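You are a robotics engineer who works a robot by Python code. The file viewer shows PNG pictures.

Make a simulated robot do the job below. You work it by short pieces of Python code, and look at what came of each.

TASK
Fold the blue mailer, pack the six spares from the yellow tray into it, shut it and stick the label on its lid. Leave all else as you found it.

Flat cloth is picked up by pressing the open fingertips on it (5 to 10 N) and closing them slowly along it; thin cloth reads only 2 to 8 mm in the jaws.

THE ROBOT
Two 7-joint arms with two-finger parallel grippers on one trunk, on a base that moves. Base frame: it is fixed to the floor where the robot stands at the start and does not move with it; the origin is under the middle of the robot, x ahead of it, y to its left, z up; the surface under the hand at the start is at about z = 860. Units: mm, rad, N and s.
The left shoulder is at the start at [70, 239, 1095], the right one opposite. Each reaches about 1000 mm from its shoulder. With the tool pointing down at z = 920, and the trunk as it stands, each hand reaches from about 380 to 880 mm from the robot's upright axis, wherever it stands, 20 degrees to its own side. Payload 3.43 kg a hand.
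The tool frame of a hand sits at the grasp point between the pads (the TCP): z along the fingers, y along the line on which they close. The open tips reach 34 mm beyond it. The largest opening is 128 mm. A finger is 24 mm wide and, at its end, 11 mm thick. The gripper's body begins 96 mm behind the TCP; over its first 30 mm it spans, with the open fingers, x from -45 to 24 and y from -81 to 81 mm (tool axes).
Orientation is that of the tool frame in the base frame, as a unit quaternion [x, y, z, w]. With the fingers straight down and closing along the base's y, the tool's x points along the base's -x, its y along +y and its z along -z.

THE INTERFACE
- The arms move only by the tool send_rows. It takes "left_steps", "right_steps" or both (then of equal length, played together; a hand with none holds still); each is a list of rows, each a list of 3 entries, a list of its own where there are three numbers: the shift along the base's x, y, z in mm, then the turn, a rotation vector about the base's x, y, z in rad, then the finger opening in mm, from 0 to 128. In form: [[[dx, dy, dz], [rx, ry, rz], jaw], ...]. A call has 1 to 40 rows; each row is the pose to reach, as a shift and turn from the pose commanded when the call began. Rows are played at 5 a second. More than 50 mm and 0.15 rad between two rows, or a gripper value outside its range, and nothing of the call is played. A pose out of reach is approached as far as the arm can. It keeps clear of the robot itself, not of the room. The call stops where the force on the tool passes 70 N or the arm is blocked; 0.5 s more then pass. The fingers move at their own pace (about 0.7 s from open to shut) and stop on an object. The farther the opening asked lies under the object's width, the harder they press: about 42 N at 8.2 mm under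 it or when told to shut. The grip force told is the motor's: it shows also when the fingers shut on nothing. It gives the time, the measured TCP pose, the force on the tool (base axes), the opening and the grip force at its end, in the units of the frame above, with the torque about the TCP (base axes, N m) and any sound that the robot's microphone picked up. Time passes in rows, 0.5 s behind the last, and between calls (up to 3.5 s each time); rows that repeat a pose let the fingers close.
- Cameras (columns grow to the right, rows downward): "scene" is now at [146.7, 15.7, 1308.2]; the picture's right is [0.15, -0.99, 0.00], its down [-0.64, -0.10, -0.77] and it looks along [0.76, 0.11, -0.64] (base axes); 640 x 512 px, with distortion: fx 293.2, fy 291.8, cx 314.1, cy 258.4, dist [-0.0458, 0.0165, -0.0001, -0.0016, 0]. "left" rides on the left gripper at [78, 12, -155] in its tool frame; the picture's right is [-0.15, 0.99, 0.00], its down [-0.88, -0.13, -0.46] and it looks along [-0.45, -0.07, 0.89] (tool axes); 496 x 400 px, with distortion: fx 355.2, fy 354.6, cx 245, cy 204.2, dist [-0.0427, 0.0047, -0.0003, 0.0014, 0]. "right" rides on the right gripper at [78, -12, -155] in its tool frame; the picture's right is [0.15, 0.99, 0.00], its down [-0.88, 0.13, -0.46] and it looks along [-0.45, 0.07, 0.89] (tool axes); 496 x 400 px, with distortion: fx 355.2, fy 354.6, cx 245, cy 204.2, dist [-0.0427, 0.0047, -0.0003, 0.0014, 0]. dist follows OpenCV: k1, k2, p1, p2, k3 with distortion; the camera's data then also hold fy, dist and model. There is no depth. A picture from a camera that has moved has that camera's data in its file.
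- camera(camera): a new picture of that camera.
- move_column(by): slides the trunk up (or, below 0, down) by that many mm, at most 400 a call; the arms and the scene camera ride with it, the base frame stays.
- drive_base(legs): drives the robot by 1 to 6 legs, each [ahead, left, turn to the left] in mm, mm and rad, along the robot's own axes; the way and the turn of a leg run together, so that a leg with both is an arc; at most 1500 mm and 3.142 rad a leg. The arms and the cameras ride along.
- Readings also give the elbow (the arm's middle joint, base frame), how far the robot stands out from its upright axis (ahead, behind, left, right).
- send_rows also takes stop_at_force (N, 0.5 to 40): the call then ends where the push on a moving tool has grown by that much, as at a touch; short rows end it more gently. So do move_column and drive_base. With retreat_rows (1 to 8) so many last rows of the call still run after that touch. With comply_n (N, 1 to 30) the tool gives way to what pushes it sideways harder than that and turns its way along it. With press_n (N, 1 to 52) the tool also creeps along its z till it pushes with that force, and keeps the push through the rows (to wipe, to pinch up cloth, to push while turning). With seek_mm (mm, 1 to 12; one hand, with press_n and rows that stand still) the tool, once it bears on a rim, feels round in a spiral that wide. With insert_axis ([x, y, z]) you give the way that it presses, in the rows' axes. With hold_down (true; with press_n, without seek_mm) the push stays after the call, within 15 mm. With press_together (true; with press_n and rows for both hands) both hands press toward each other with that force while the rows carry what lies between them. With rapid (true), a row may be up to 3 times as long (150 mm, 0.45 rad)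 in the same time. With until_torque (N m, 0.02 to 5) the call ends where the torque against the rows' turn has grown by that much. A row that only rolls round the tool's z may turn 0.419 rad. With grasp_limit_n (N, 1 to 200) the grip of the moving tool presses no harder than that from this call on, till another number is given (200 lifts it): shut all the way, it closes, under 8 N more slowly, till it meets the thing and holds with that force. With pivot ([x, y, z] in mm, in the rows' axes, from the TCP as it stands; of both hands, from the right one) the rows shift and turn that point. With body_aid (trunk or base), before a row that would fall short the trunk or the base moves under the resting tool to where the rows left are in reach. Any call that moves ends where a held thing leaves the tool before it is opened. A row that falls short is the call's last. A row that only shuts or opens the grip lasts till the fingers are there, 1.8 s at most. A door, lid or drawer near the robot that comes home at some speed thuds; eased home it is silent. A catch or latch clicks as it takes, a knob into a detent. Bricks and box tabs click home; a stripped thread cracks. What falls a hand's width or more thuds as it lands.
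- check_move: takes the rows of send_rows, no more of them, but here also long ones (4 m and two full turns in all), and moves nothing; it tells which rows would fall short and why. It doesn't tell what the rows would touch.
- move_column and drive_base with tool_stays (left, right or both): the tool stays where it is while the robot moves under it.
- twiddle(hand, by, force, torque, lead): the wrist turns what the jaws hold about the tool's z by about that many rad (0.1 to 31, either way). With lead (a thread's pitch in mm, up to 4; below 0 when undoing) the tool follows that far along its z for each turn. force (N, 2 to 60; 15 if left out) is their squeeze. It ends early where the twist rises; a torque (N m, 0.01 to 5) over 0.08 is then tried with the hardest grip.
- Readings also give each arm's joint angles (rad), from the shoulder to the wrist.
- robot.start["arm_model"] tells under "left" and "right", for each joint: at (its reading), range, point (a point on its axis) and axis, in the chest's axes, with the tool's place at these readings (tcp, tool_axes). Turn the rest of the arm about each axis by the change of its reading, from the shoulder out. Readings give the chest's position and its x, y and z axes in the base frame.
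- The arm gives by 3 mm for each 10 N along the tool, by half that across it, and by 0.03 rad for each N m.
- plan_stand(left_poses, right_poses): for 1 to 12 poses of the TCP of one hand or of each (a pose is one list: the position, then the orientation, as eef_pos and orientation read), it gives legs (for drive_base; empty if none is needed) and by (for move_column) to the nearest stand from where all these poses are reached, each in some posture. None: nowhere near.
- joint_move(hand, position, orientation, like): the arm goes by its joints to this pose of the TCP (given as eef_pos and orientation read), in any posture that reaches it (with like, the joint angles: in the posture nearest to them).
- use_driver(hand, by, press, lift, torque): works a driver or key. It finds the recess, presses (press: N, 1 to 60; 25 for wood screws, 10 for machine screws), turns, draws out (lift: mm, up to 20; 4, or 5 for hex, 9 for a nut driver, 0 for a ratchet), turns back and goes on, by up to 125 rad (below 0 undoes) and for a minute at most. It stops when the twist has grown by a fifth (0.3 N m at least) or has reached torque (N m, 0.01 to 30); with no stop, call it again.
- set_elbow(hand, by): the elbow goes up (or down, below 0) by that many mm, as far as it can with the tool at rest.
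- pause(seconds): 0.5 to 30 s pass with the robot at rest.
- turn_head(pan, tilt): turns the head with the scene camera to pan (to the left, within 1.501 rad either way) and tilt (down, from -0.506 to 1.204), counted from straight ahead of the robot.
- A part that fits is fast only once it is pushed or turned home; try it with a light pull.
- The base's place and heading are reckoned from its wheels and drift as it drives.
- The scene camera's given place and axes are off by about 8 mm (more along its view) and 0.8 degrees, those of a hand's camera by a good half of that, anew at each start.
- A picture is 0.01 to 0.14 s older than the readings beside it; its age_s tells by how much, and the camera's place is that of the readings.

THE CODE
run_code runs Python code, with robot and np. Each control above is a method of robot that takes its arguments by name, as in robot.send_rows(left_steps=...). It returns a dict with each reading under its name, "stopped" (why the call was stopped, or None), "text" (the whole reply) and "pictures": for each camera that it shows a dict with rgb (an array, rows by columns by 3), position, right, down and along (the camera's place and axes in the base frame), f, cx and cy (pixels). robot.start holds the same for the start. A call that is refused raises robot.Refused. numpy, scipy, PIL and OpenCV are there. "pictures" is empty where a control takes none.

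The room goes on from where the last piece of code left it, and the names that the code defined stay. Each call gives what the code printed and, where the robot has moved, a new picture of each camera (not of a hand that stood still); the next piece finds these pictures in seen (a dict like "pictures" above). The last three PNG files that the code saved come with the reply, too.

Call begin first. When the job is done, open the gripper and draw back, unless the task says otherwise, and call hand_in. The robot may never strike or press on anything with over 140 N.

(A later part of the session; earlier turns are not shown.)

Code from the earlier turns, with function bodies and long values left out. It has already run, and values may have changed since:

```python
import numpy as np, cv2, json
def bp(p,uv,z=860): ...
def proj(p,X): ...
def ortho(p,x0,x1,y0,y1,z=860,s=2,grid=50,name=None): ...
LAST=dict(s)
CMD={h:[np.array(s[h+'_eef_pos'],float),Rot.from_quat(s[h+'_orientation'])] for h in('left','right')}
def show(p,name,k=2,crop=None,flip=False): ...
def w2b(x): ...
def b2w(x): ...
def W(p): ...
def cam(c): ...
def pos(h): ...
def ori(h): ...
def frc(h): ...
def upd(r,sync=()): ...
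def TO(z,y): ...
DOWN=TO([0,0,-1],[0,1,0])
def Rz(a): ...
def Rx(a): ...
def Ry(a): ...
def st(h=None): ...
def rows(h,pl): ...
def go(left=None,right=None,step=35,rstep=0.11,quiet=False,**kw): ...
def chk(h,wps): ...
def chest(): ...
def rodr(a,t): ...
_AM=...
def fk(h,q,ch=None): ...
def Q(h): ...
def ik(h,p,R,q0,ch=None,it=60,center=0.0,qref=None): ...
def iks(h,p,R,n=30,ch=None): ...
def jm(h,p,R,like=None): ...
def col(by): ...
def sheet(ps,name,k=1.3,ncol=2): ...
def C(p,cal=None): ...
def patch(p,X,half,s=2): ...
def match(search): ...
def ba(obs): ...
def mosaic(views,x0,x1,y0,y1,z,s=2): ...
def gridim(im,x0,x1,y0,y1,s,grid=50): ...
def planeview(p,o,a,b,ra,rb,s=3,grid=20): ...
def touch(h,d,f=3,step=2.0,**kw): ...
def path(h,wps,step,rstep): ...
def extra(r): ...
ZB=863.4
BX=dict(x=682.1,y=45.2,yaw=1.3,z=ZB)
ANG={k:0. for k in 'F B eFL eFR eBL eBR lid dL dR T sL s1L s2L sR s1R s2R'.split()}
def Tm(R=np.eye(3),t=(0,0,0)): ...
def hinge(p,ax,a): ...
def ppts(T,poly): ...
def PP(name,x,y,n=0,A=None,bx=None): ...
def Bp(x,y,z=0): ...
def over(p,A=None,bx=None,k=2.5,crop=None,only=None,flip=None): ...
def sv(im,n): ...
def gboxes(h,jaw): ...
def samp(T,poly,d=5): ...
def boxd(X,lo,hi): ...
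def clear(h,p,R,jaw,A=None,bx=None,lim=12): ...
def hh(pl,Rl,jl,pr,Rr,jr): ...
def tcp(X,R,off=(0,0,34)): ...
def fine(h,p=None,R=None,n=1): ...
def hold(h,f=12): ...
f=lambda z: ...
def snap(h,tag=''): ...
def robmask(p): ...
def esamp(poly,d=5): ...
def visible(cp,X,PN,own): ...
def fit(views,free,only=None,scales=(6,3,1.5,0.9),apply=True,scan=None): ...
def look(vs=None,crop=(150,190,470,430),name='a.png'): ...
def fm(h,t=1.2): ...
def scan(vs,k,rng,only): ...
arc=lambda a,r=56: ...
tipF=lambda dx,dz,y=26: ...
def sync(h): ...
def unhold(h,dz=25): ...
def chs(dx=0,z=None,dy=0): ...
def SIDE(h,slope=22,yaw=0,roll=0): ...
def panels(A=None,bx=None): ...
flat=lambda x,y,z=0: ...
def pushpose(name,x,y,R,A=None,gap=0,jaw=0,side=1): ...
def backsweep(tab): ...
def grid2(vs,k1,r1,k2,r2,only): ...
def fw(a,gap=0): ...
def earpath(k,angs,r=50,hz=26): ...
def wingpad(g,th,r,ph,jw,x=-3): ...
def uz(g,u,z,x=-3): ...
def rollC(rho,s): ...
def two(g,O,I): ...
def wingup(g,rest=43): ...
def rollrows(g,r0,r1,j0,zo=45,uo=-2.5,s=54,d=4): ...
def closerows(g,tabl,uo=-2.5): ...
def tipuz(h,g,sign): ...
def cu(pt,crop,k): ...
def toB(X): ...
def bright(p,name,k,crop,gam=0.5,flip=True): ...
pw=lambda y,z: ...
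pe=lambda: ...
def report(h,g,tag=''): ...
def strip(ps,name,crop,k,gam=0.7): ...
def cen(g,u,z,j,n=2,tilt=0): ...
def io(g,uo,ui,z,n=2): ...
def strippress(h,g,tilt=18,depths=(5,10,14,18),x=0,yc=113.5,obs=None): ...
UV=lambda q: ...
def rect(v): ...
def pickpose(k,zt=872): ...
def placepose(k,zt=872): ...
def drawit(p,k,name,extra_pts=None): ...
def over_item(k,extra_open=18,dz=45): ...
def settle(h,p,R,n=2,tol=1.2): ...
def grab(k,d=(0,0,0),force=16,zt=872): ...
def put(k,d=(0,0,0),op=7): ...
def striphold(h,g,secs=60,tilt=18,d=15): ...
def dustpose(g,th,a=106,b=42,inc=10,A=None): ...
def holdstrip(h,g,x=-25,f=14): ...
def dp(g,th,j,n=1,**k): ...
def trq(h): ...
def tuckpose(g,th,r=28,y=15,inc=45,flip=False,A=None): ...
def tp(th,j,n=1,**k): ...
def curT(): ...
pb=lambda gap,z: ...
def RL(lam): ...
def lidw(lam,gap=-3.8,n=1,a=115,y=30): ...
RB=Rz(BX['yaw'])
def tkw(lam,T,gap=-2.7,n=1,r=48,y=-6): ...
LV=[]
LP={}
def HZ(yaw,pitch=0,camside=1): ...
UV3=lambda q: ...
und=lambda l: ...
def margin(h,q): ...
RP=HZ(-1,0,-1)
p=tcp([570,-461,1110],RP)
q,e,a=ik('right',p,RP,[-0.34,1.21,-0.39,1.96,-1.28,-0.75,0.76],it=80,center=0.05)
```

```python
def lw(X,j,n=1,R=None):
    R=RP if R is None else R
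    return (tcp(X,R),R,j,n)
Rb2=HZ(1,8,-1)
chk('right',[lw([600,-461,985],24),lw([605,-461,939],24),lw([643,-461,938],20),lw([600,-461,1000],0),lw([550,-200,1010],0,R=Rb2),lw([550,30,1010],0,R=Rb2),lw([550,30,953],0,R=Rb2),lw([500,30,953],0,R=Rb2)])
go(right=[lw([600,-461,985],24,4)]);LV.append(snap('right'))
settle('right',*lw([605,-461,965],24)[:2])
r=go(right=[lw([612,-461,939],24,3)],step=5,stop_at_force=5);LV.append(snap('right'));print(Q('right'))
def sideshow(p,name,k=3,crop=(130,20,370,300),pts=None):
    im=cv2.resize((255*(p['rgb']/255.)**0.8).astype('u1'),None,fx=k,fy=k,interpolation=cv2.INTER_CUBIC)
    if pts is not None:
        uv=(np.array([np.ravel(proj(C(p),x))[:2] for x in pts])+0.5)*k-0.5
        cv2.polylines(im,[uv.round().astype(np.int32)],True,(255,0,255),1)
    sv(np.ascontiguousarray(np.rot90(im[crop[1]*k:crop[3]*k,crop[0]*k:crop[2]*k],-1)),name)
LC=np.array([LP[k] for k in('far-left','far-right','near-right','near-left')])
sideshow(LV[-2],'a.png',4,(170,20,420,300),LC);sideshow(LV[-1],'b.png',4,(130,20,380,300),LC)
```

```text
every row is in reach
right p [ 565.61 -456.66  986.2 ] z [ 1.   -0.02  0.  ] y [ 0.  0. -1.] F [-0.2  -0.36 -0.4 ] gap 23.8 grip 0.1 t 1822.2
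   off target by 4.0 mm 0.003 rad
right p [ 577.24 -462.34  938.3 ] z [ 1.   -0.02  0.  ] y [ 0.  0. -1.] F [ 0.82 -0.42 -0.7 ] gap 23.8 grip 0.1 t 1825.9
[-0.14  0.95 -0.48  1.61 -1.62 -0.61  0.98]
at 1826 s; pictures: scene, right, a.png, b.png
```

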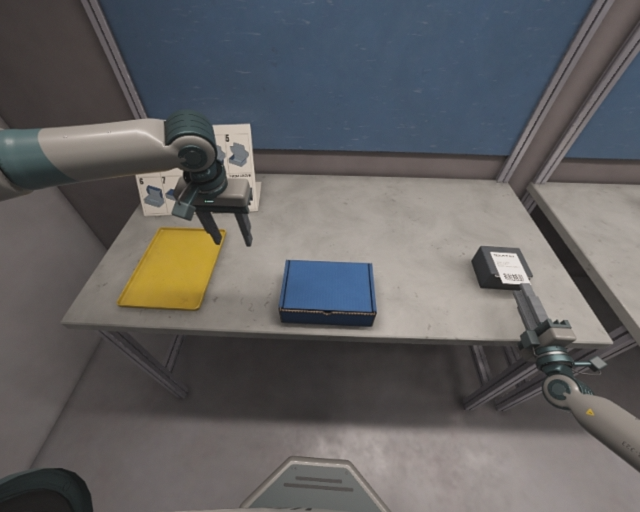

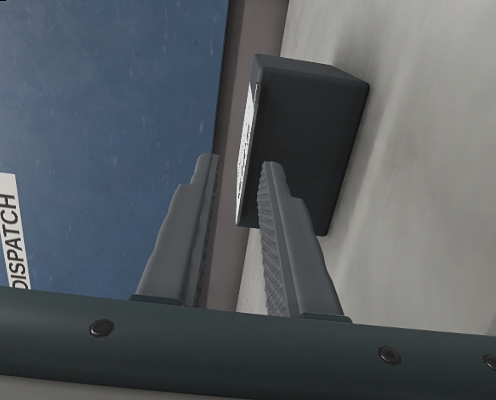

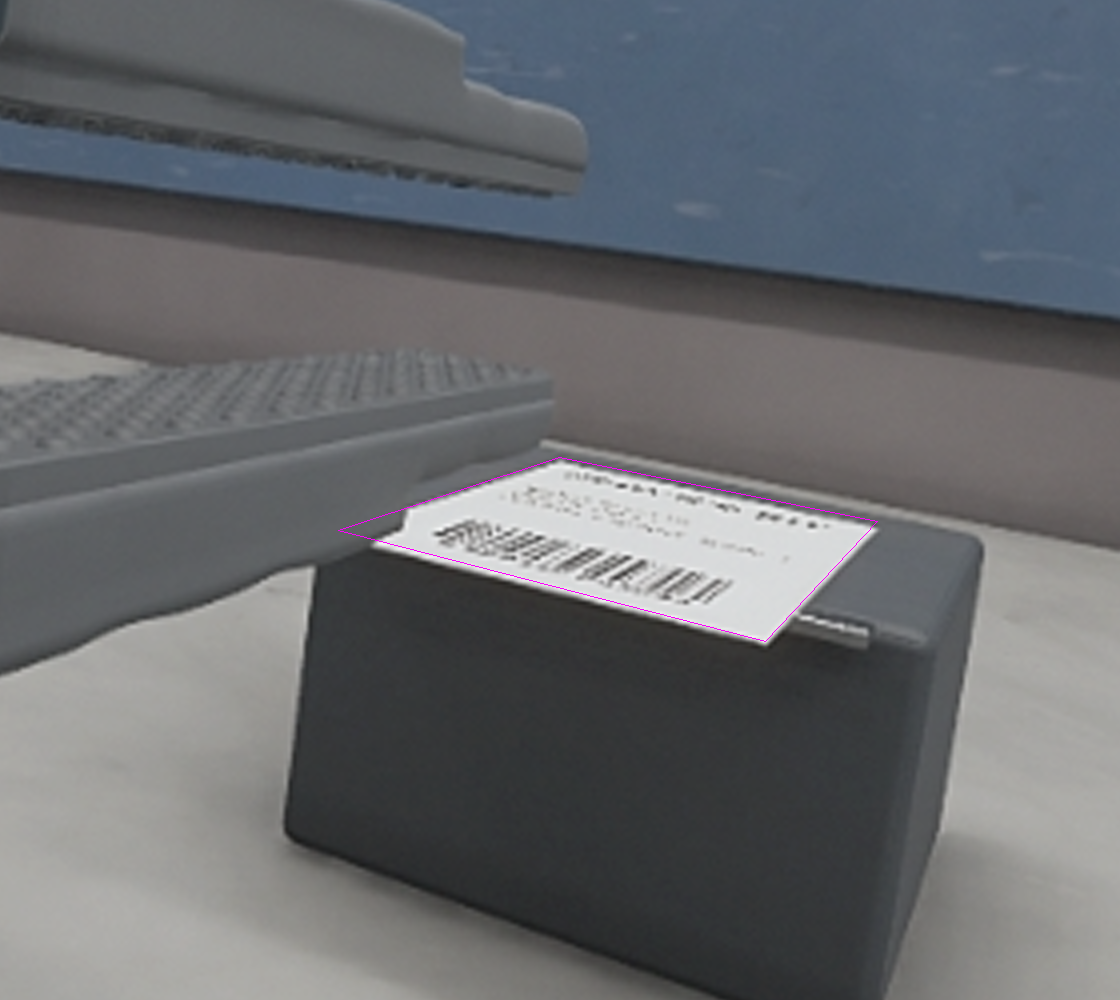

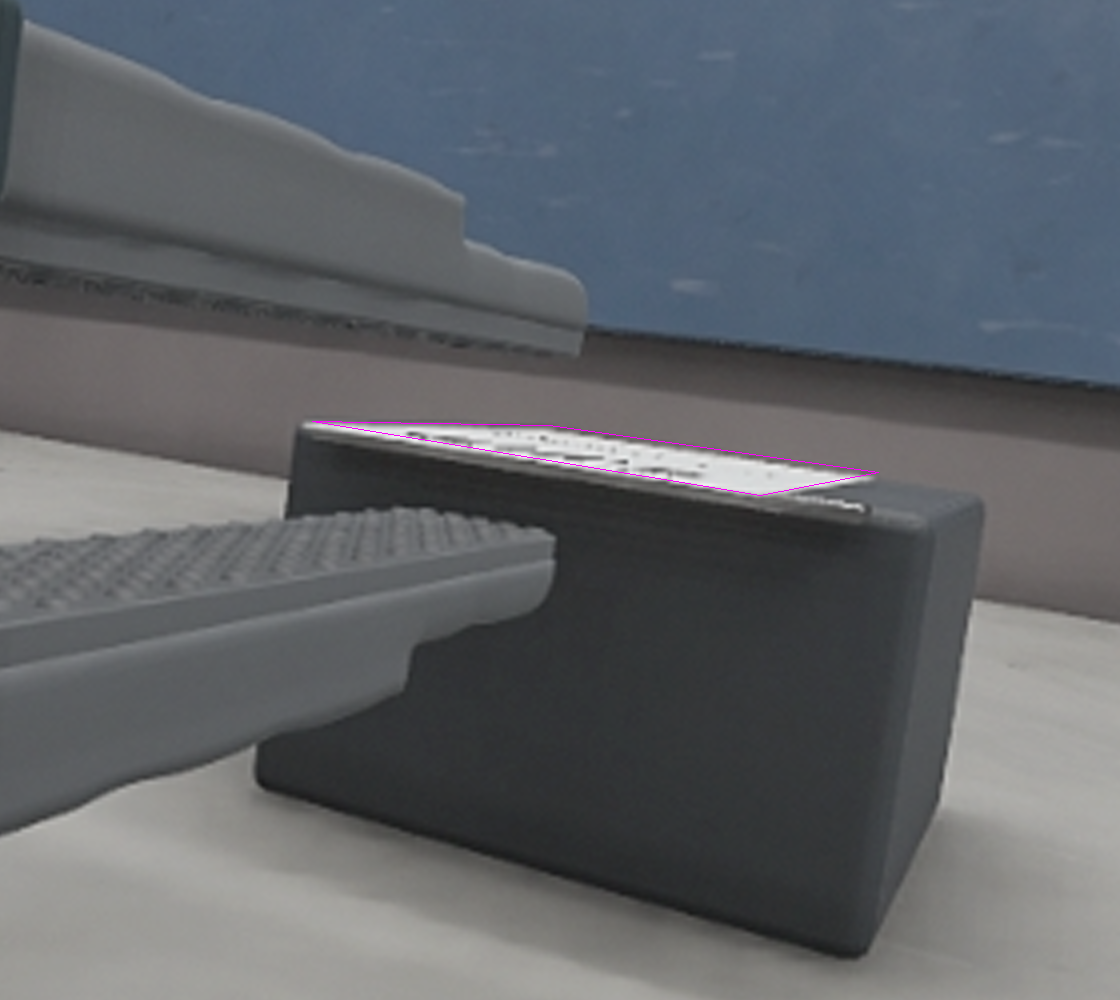

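```python
r=go(right=[lw([643,-461,937.3],20,3)],step=4,stop_at_force=4)
settle('right',*lw([643,-461,937.3],20)[:2],tol=0.9);print(pos('right')+ori('right').apply([0,0,34]))
go(right=[(CMD['right'][0],None,7,5)]);a=snap('right')
sideshow(a,'a.png',5,(160,30,320,280),LC)
```

```text
right p [ 608.72 -463.05  939.3 ] z [ 1.   -0.02  0.  ] y [ 0.  0. -1.] F [-0.17  0.15 -0.7 ] gap 19.5 grip 0.0 t 1828.0
   off target by 3.3 mm 0.003 rad
[ 643.82 -462.36  938.1 ]
right p [ 608.21 -461.06  937.2 ] z [ 1.   -0.01 -0.  ] y [-0.   -0.01 -1.  ] F [ 0.7 -0.5  0.5] gap 7.7 grip 0.0 t 1831.0
at 1831 s; pictures: scene, right, a.png
```

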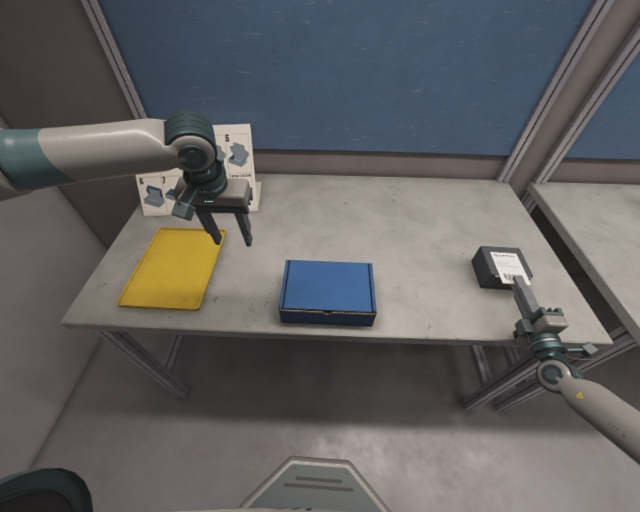

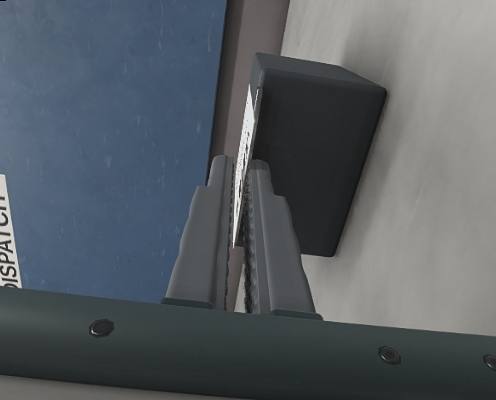

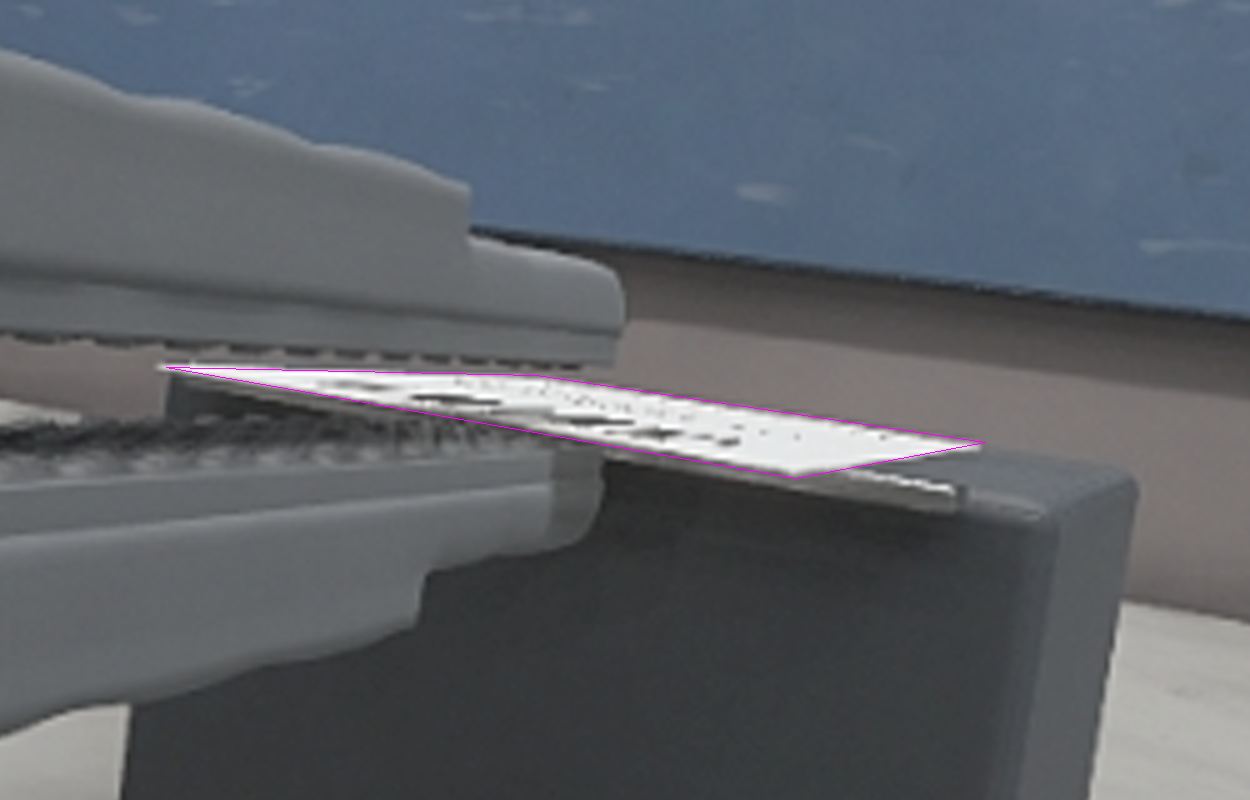

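```python
p0=CMD['right'][0].copy()
go(right=[(p0,None,0,7)],grasp_limit_n=200);GP=(pos('right').copy(),ori('right'))
S=[snap('right')]
r=go(right=[(p0+[-4,0,3],None,0,4)],step=1,stop_at_force=6,quiet=True);st('right');S.append(snap('right'))
sideshow(S[0],'a.png',4,(160,30,320,280),LC);sideshow(S[1],'b.png',4,(160,30,320,280),LC)
```

```text
right p [ 608.41 -460.7   937.4 ] z [ 1.   -0.01 -0.  ] y [-0.   -0.01 -1.  ] F [-0.34  0.3   1.3 ] gap 0.0 grip 38.6 t 1832.8
right p [ 604.08 -461.82  940.5 ] z [ 1.   -0.01 -0.  ] y [-0.   -0.01 -1.  ] F [-0.03 -0.1   1.1 ] gap 0.0 grip 38.8 t 1834.1
at 1834 s; pictures: scene, right, a.png, b.png
```

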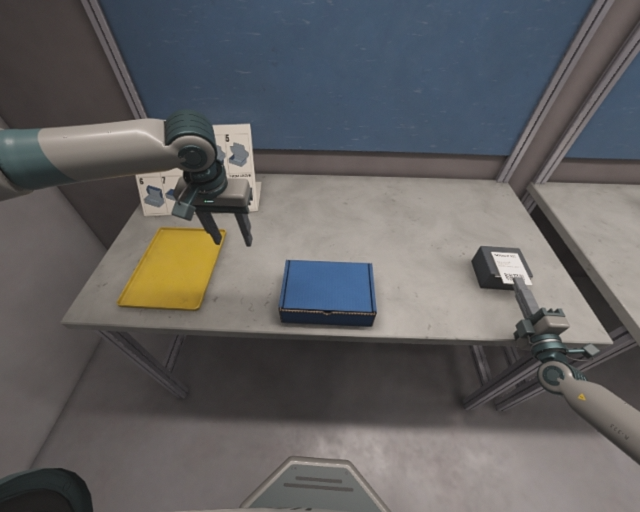

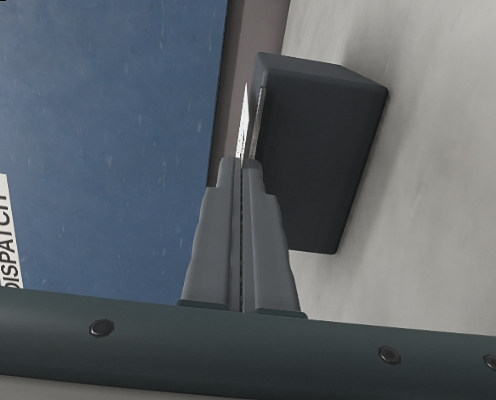

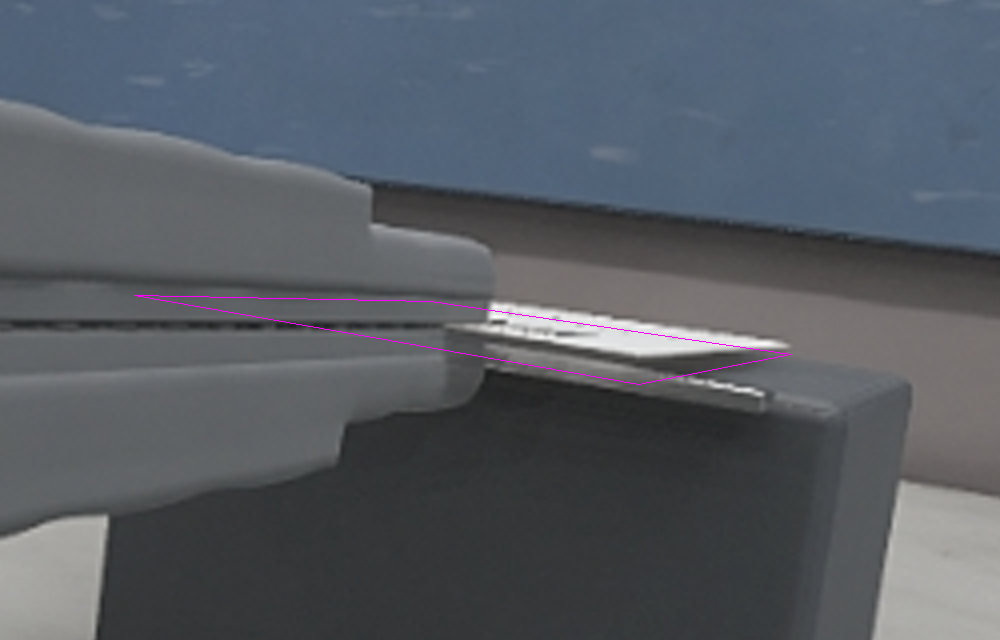

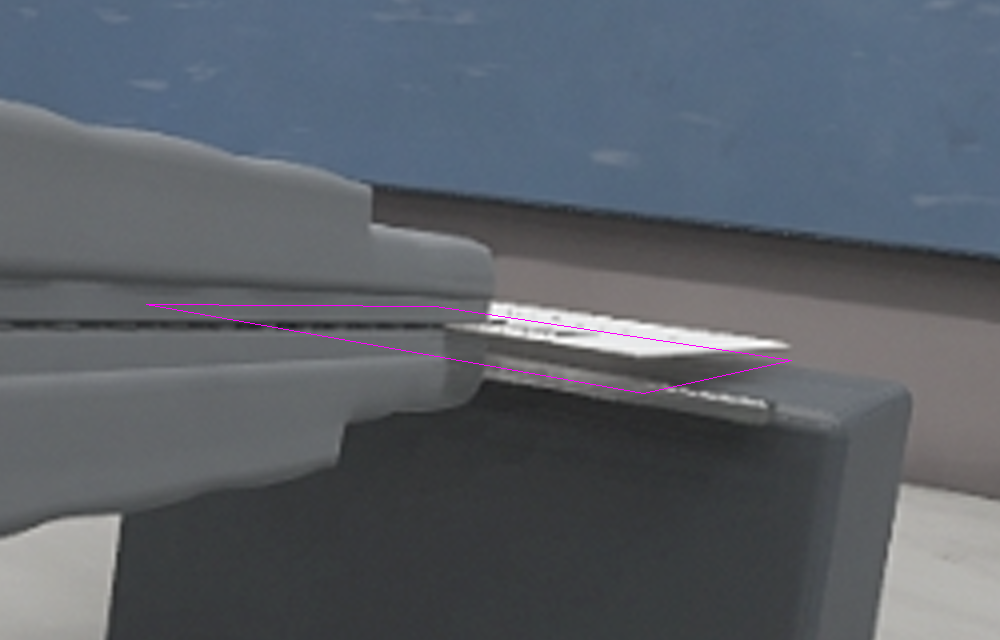

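```python
go(right=[(p0+[-15,0,20],None,0,2),(p0+[-40,0,70],None,0,2)],step=12);S.append(snap('right'))
RP2=HZ(BX['yaw'],0,-1)
go(right=[lw([585,-300,1010],0),lw([560,-100,1005],0,R=RP2),lw([549,32,985],0,3,R=RP2)],step=25,rstep=0.06);print(Q('right'),LAST['right_elbow'])
Rv=RB*Rx(-18)*Ry(-8)*DOWN
go(left=[(np.array([610,150,1085.]),Rv,110,4)])
vs=[snap('scene'),snap('left'),snap('right')]
bright(vs[1],'a.png',2.5,(0,0,496,320),0.9);sideshow(vs[2],'b.png',4,(150,20,400,280))
```

```text
right p [ 569.36 -462.41 1007.7 ] z [ 1.   -0.01  0.  ] y [ 0. -0. -1.] F [0.27 0.24 0.3 ] gap 0.0 grip 38.6 t 1836.0
right p [515.    30.32 986.5 ] z [ 1.    0.02 -0.  ] y [-0.   -0.01 -1.  ] F [-0.29  0.08 -0.6 ] gap 0.0 grip 39.0 t 1841.5
[-0.01  0.19 -0.94  1.93 -1.33 -0.96 -0.24] [143.1, -221.1, 955.5]
left p [ 609.12  149.95 1083.8 ] z [ 0.14 -0.3  -0.94] y [-0.01  0.95 -0.31] F [ 0.06 -0.53 -0.7 ] gap 109.6 grip 0.2 t 1842.9
at 1843 s; pictures: scene, right, left, a.png, b.png
```

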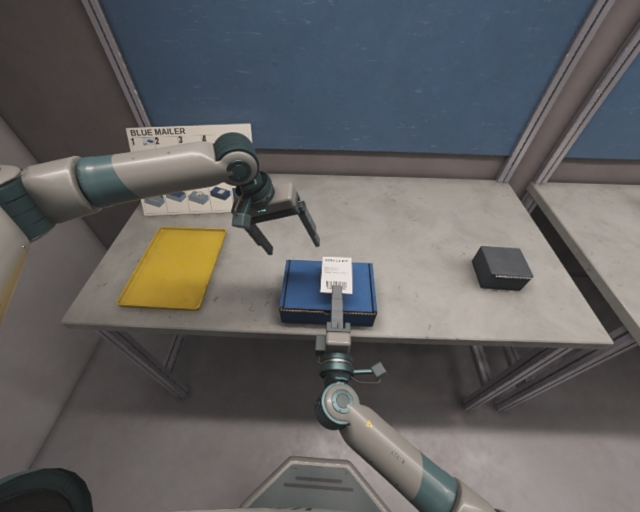

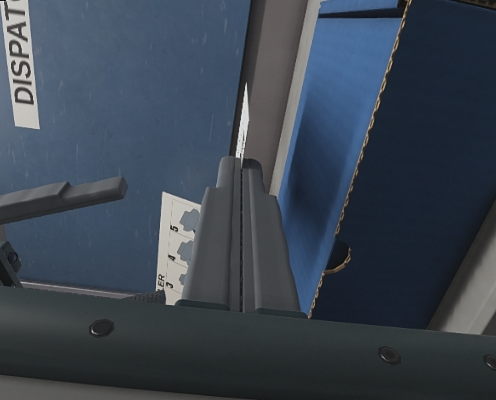

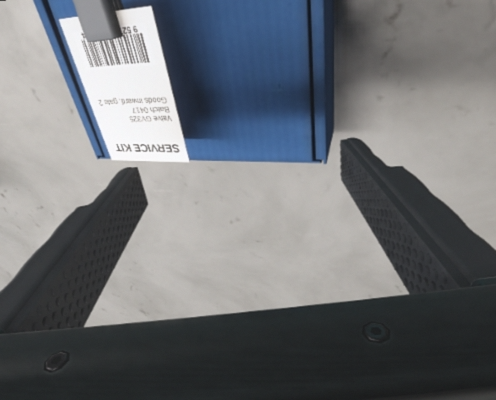

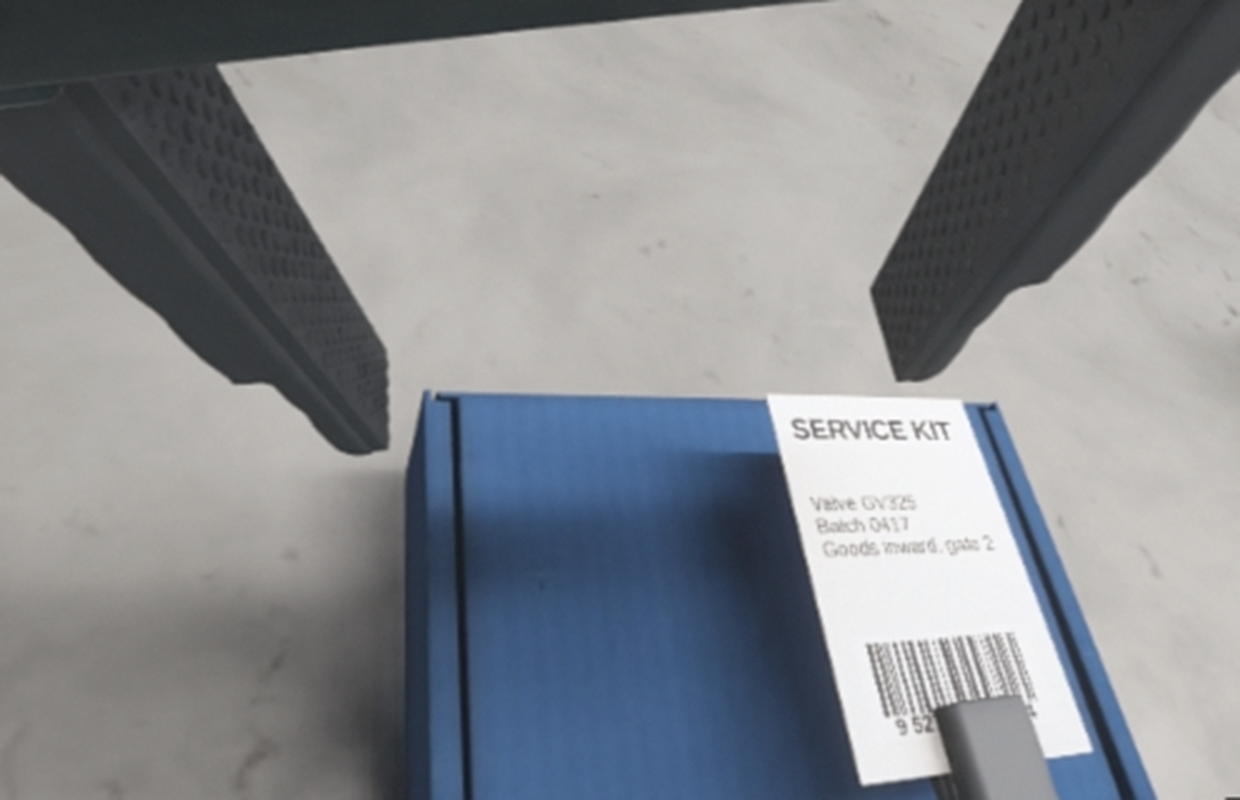

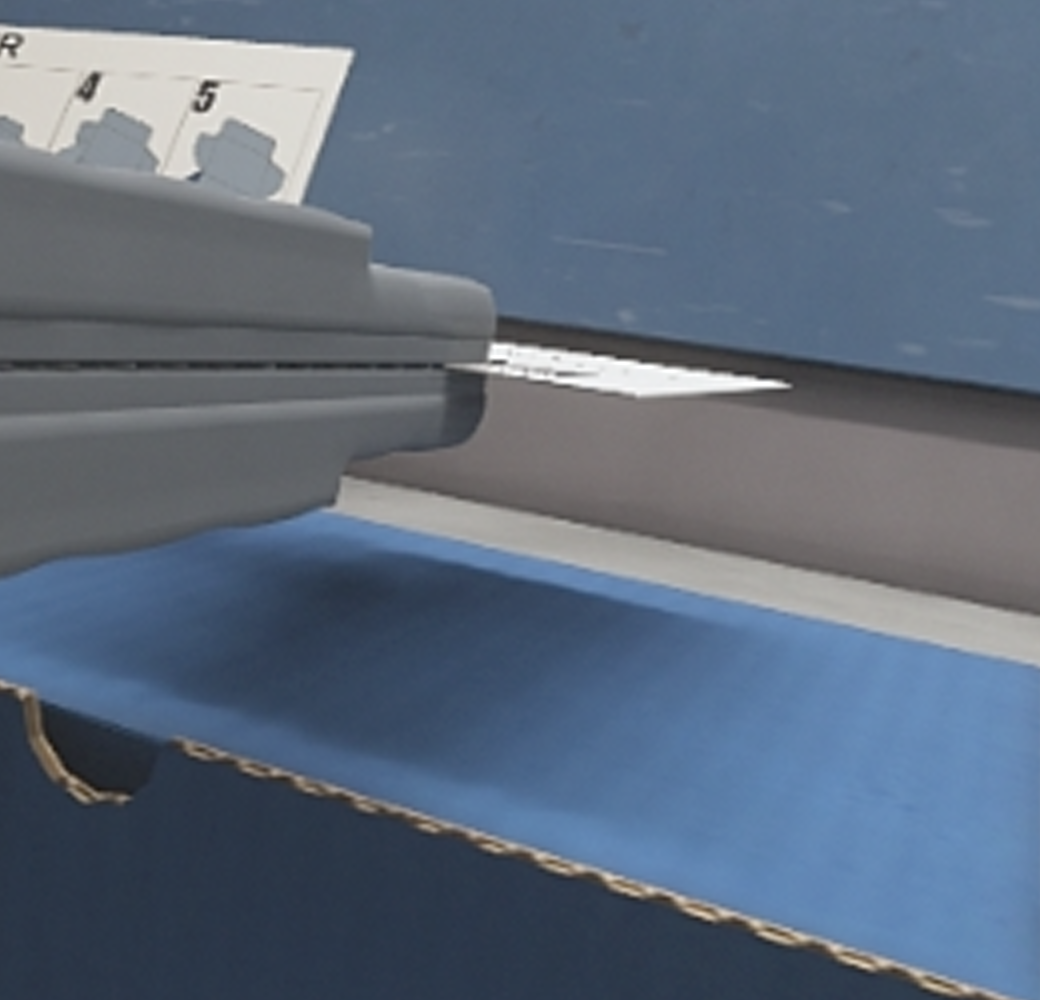

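```python
ANG.update(lid=92.3,B=89,T=87,F=87.5)
print(fit(vs,['x','y','yaw'],only=['lid','F','B','s1R','s1L','sL'],scales=(2,1.5,0.9)))
cL=C(vs[1]);zl=pos('right')[2]
X=np.array([bp(cL,UV(q),zl) for q in ((767,394),(961,400),(1092,750),(861,785))])
print('label in tool (left cam)',(ori('right').inv().apply(X-pos('right'))).round(1))
print('label in tool (at pick)',(GP[1].inv().apply(LC-GP[0])).round(1))
print('label in box',np.array([toB(x) for x in X]))
print('box back corners',[toB(bp(cL,UV(q),ZB+76)) for q in ((424,391),(998,403))])
look(vs,crop=(240,220,420,355))
```

```text
{'x': 591.5, 'y': 52.6, 'yaw': 0.9}
({}, {'x': np.float64(591.45), 'y': np.float64(52.574999999999996), 'yaw': np.float64(0.9400000000000001)})
label in tool (left cam) [[-39.3  -0.8 133.4]
 [ 38.1  -0.3 132.2]
 [ 36.1   0.2  18. ]
 [-41.6  -0.3  18.9]]
label in tool (at pick) [[-37.6  -1.7 132.8]
 [ 38.8  -1.6 132.1]
 [ 37.7   0.5  18.4]
 [-38.1  -0.5  19.2]]
label in box [[ 56.3  18.3 123.1]
 [ 55.6 -59.1 123.1]
 [-58.6 -57.8 123.1]
 [-58.2  20.  123.1]]
box back corners [array([ 80.9, 122.3,  76. ]), array([  81.1, -123.4,   76. ])]
at 1843 s; pictures: a.png
```

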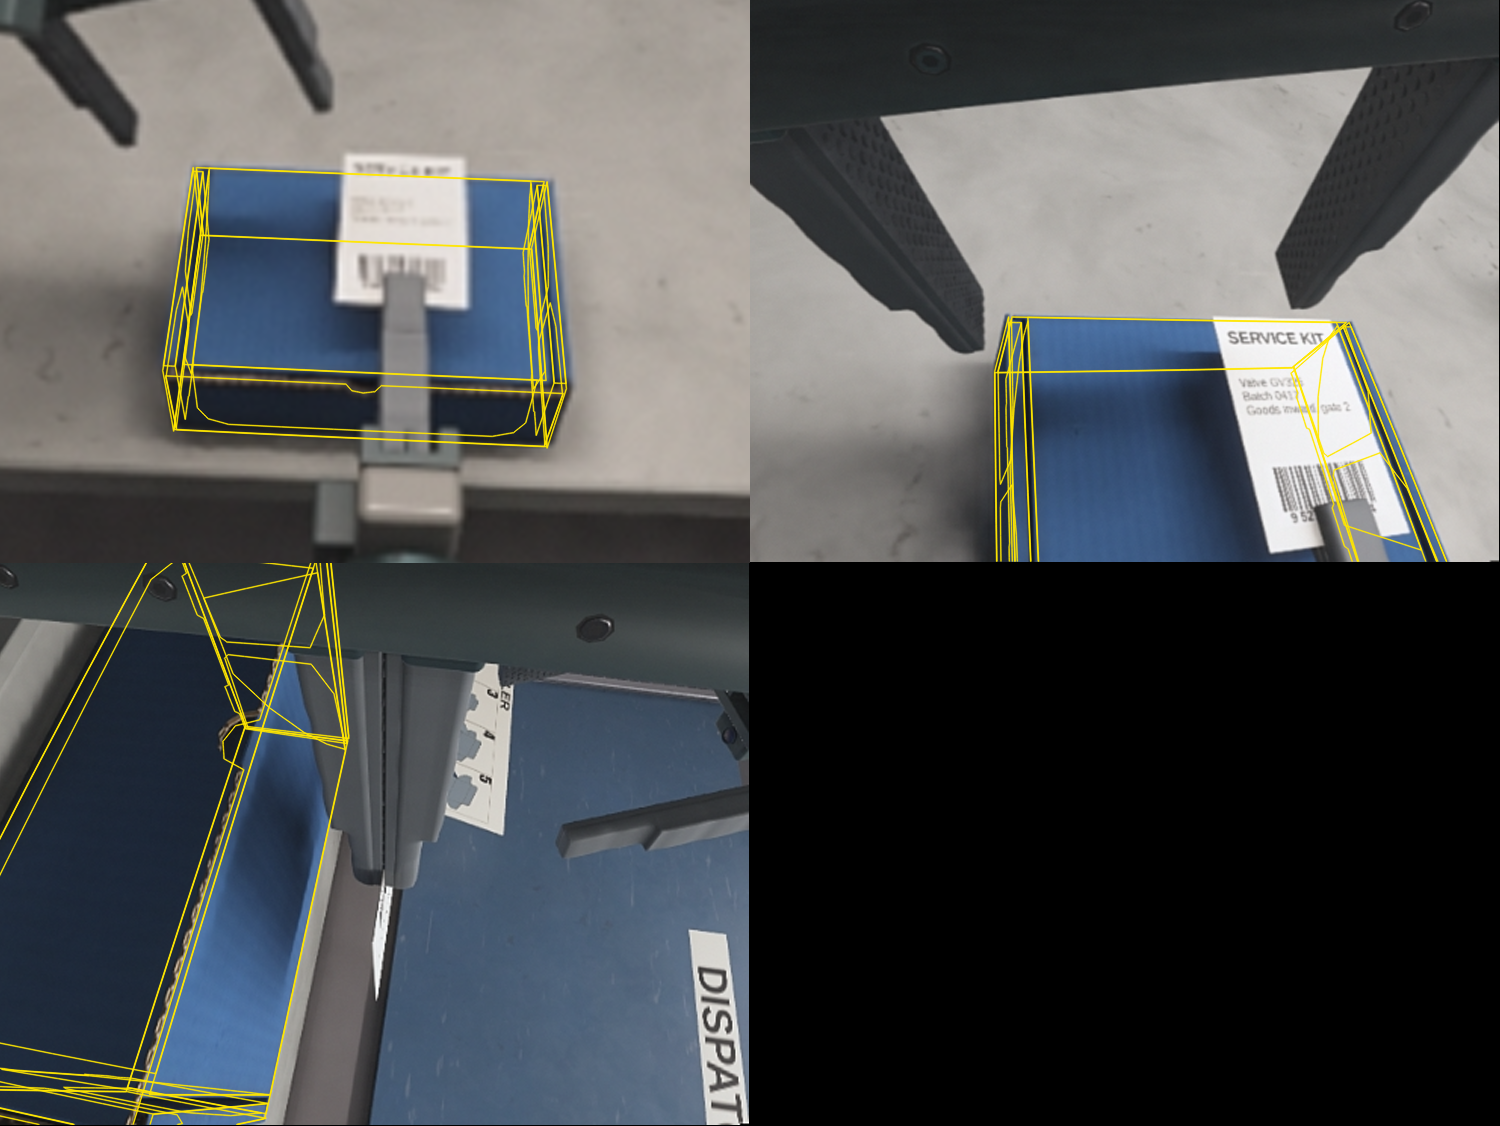

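```python
RB=Rz(BX['yaw'])
RLAB=Rz(BX['yaw']+0.45)*HZ(0,7.5,-1)
def labw(zf,dx=0,dy=0,j=0,n=2,R=None):
    R=RLAB if R is None else R
    return (tcp(Bp(57.5+dx,-19.3+dy,zf),R,(-0.6,0,132.6)),R,j,n)
go(right=[labw(105),labw(84,n=4)],step=10,rstep=0.04,quiet=True);settle('right',*labw(82)[:2],tol=1.0)
Rv=RB*Rx(-8)*Ry(0)*DOWN
go(left=[(np.array([610,85,1050.]),Rv,128,4)],quiet=True)
vs=[snap('scene'),snap('left'),snap('right')]
print(toB(pos('right')+ori('right').apply([-0.6,0,132.6])),ori('right').apply([1,0,0]),frc('right'))
bright(vs[1],'a.png',2.5,(0,0,496,320),0.9);sideshow(vs[2],'b.png',5,(170,20,330,260))
```

```text
[ 55.5 -19.2  83. ] [ 0.03 -1.   -0.  ] [ 0.39 -0.1  -0.1 ]
at 1847 s; pictures: scene, right, left, a.png, b.png
```

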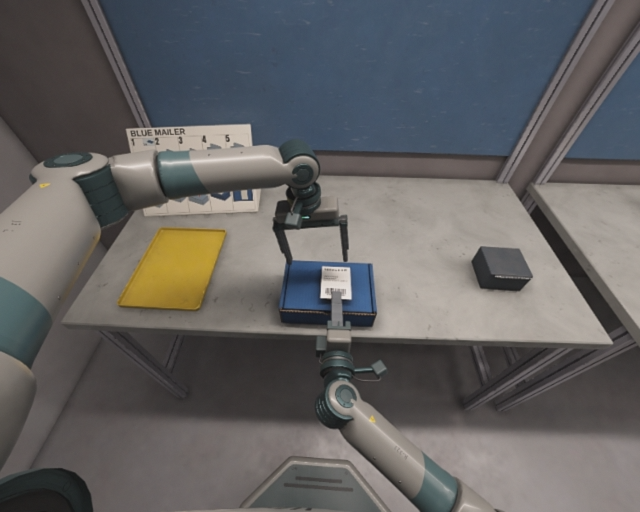

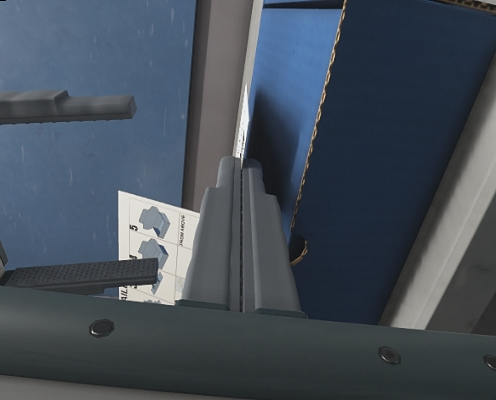

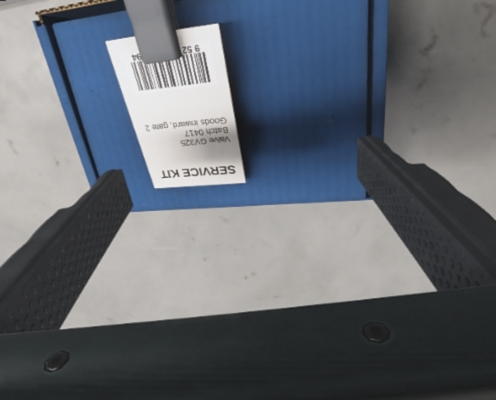

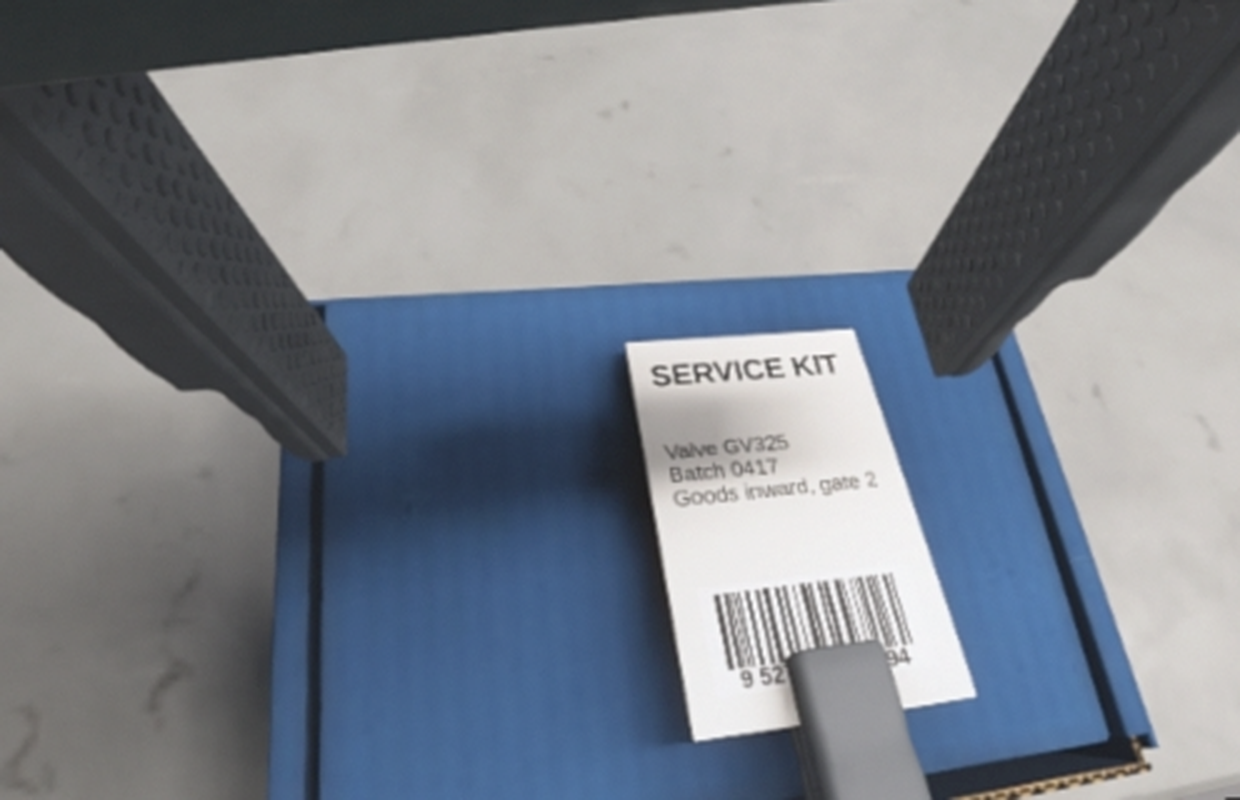

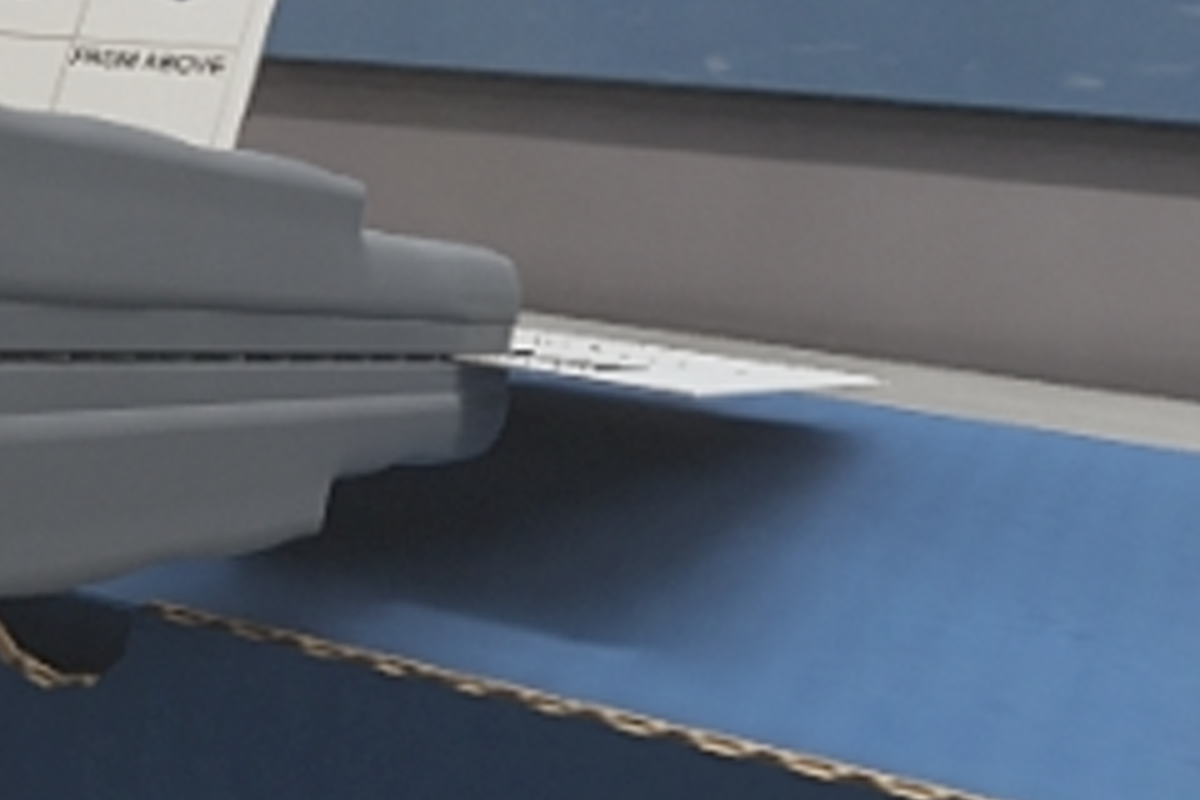

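```python
print(fit([vs[1]],['x','y','yaw'],only=['lid','F','B','s1R','s1L','sL'],scales=(1.5,0.9),apply=False))
cL=C(vs[1])
print('label',[toB(bp(cL,UV(q),ZB+z)) for q,z in (((625,343),83),((853,328),83),((977,697),98),((694,741),98))])
print('lid back edge',[toB(bp(cL,UV(q),ZB+75.5)) for q in ((327,301),(905,270))],'lid front right',toB(bp(cL,UV((1107,741)),ZB+73)),'strip outer',toB(bp(cL,UV((1158,746)),ZB+75)),toB(bp(cL,UV((272,700)),ZB+75)))
S=[]
for z in (79,76.5,75):
    r=go(right=[labw(z,dx=1.0,n=4)],step=1.5,stop_at_force=2.5,quiet=True);upd(robot.pause(seconds=1));S.append(snap('right'))
    print(z,toB(pos('right')+ori('right').apply([-0.6,0,132.6])),b2w(LAST['right_mean force']),trq('right'))
    if r['stopped']:break
ims=[np.ascontiguousarray(np.rot90(cv2.resize((255*(p['rgb'][60:220,220:285]/255.)**0.7).astype('u1'),None,fx=7,fy=7,interpolation=cv2.INTER_CUBIC),-1)) for p in S];sv(np.vstack(ims),'a.png')
```

```text
{'x': 591.2, 'y': 52.0, 'yaw': 0.6}
({}, {'x': np.float64(591.1500000000001), 'y': np.float64(51.974999999999994), 'yaw': np.float64(0.6250000000000001)})
label [array([55.8, 17.8, 83. ]), array([ 55.6, -59.1,  83. ]), array([-58.3, -57.9,  98. ]), array([-57.5,  18.7,  98. ])]
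lid back edge [array([ 80.1, 108.6,  75.5]), array([ 80.1, -88.9,  75.5])] lid front right [ -76.3 -108.4   73. ] strip outer [ -80.  -122.9   75. ] [-33.8 121.3  75. ]
79 [ 57.6 -19.   79.4] [-0.1  -0.17 -0.13] [-0.    0.02  0.02]
76.5 [ 58.1 -18.8  78.2] [ 0.09 -0.1   0.15] [0.02 0.03 0.01]
75 [ 57.6 -19.   76.1] [-0.15 -0.02 -0.13] [0.01 0.01 0.  ]
at 1854 s; pictures: scene, right, a.png
```

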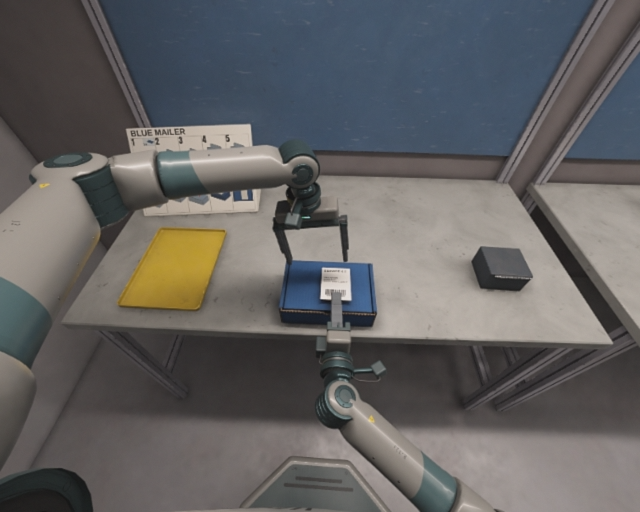

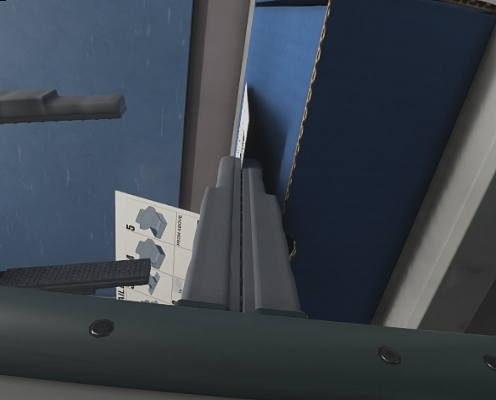

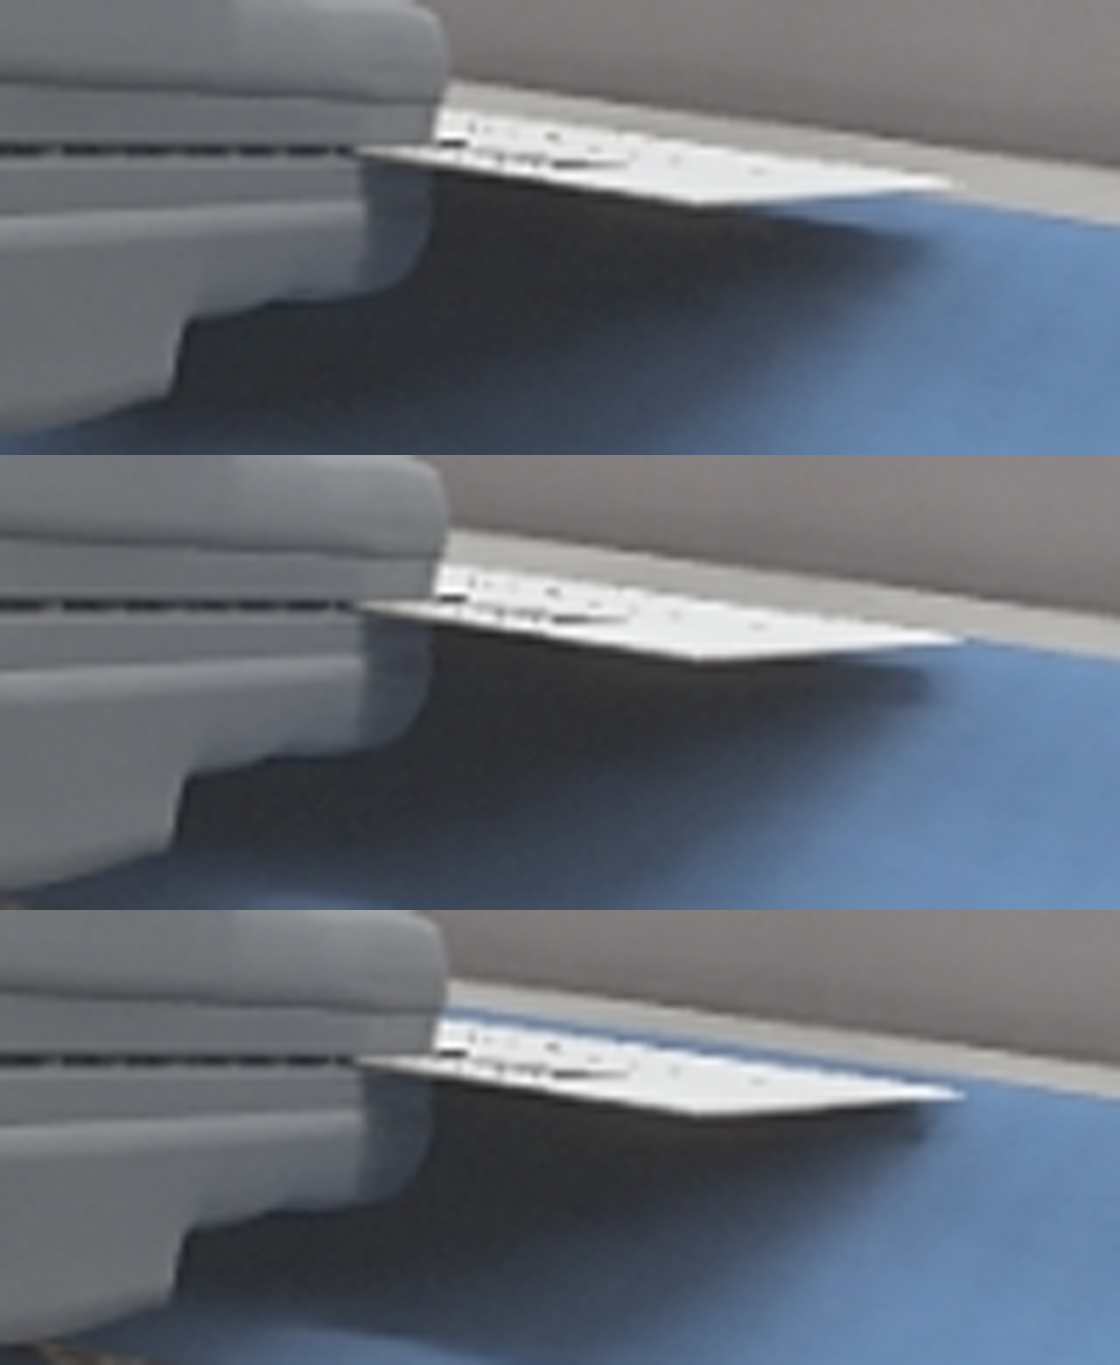

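```python
S=[]
for z in (73.5,72,71):
    r=go(right=[labw(z,dx=1.0,n=4)],step=1.5,stop_at_force=2.5,quiet=True);upd(robot.pause(seconds=1));S.append(snap('right'))
    print(z,toB(pos('right')+ori('right').apply([-0.6,0,132.6])),b2w(LAST['right_mean force']),trq('right'))
    if r['stopped'] or LAST['right_mean force'][2]>0.6:break
ims=[np.ascontiguousarray(np.rot90(cv2.resize((255*(p['rgb'][60:220,220:285]/255.)**0.6).astype('u1'),None,fx=7,fy=7,interpolation=cv2.INTER_CUBIC),-1)) for p in S];sv(np.vstack(ims),'a.png')
```

```text
73.5 [ 56.2 -19.4  73.7] [-0.11 -0.03  0.11] [-0.01  0.01 -0.06]
72 [ 57.3 -18.6  72.7] [-0.25  0.2   0.75] [ 0.02 -0.12 -0.02]
at 1858 s; pictures: scene, a.png
```

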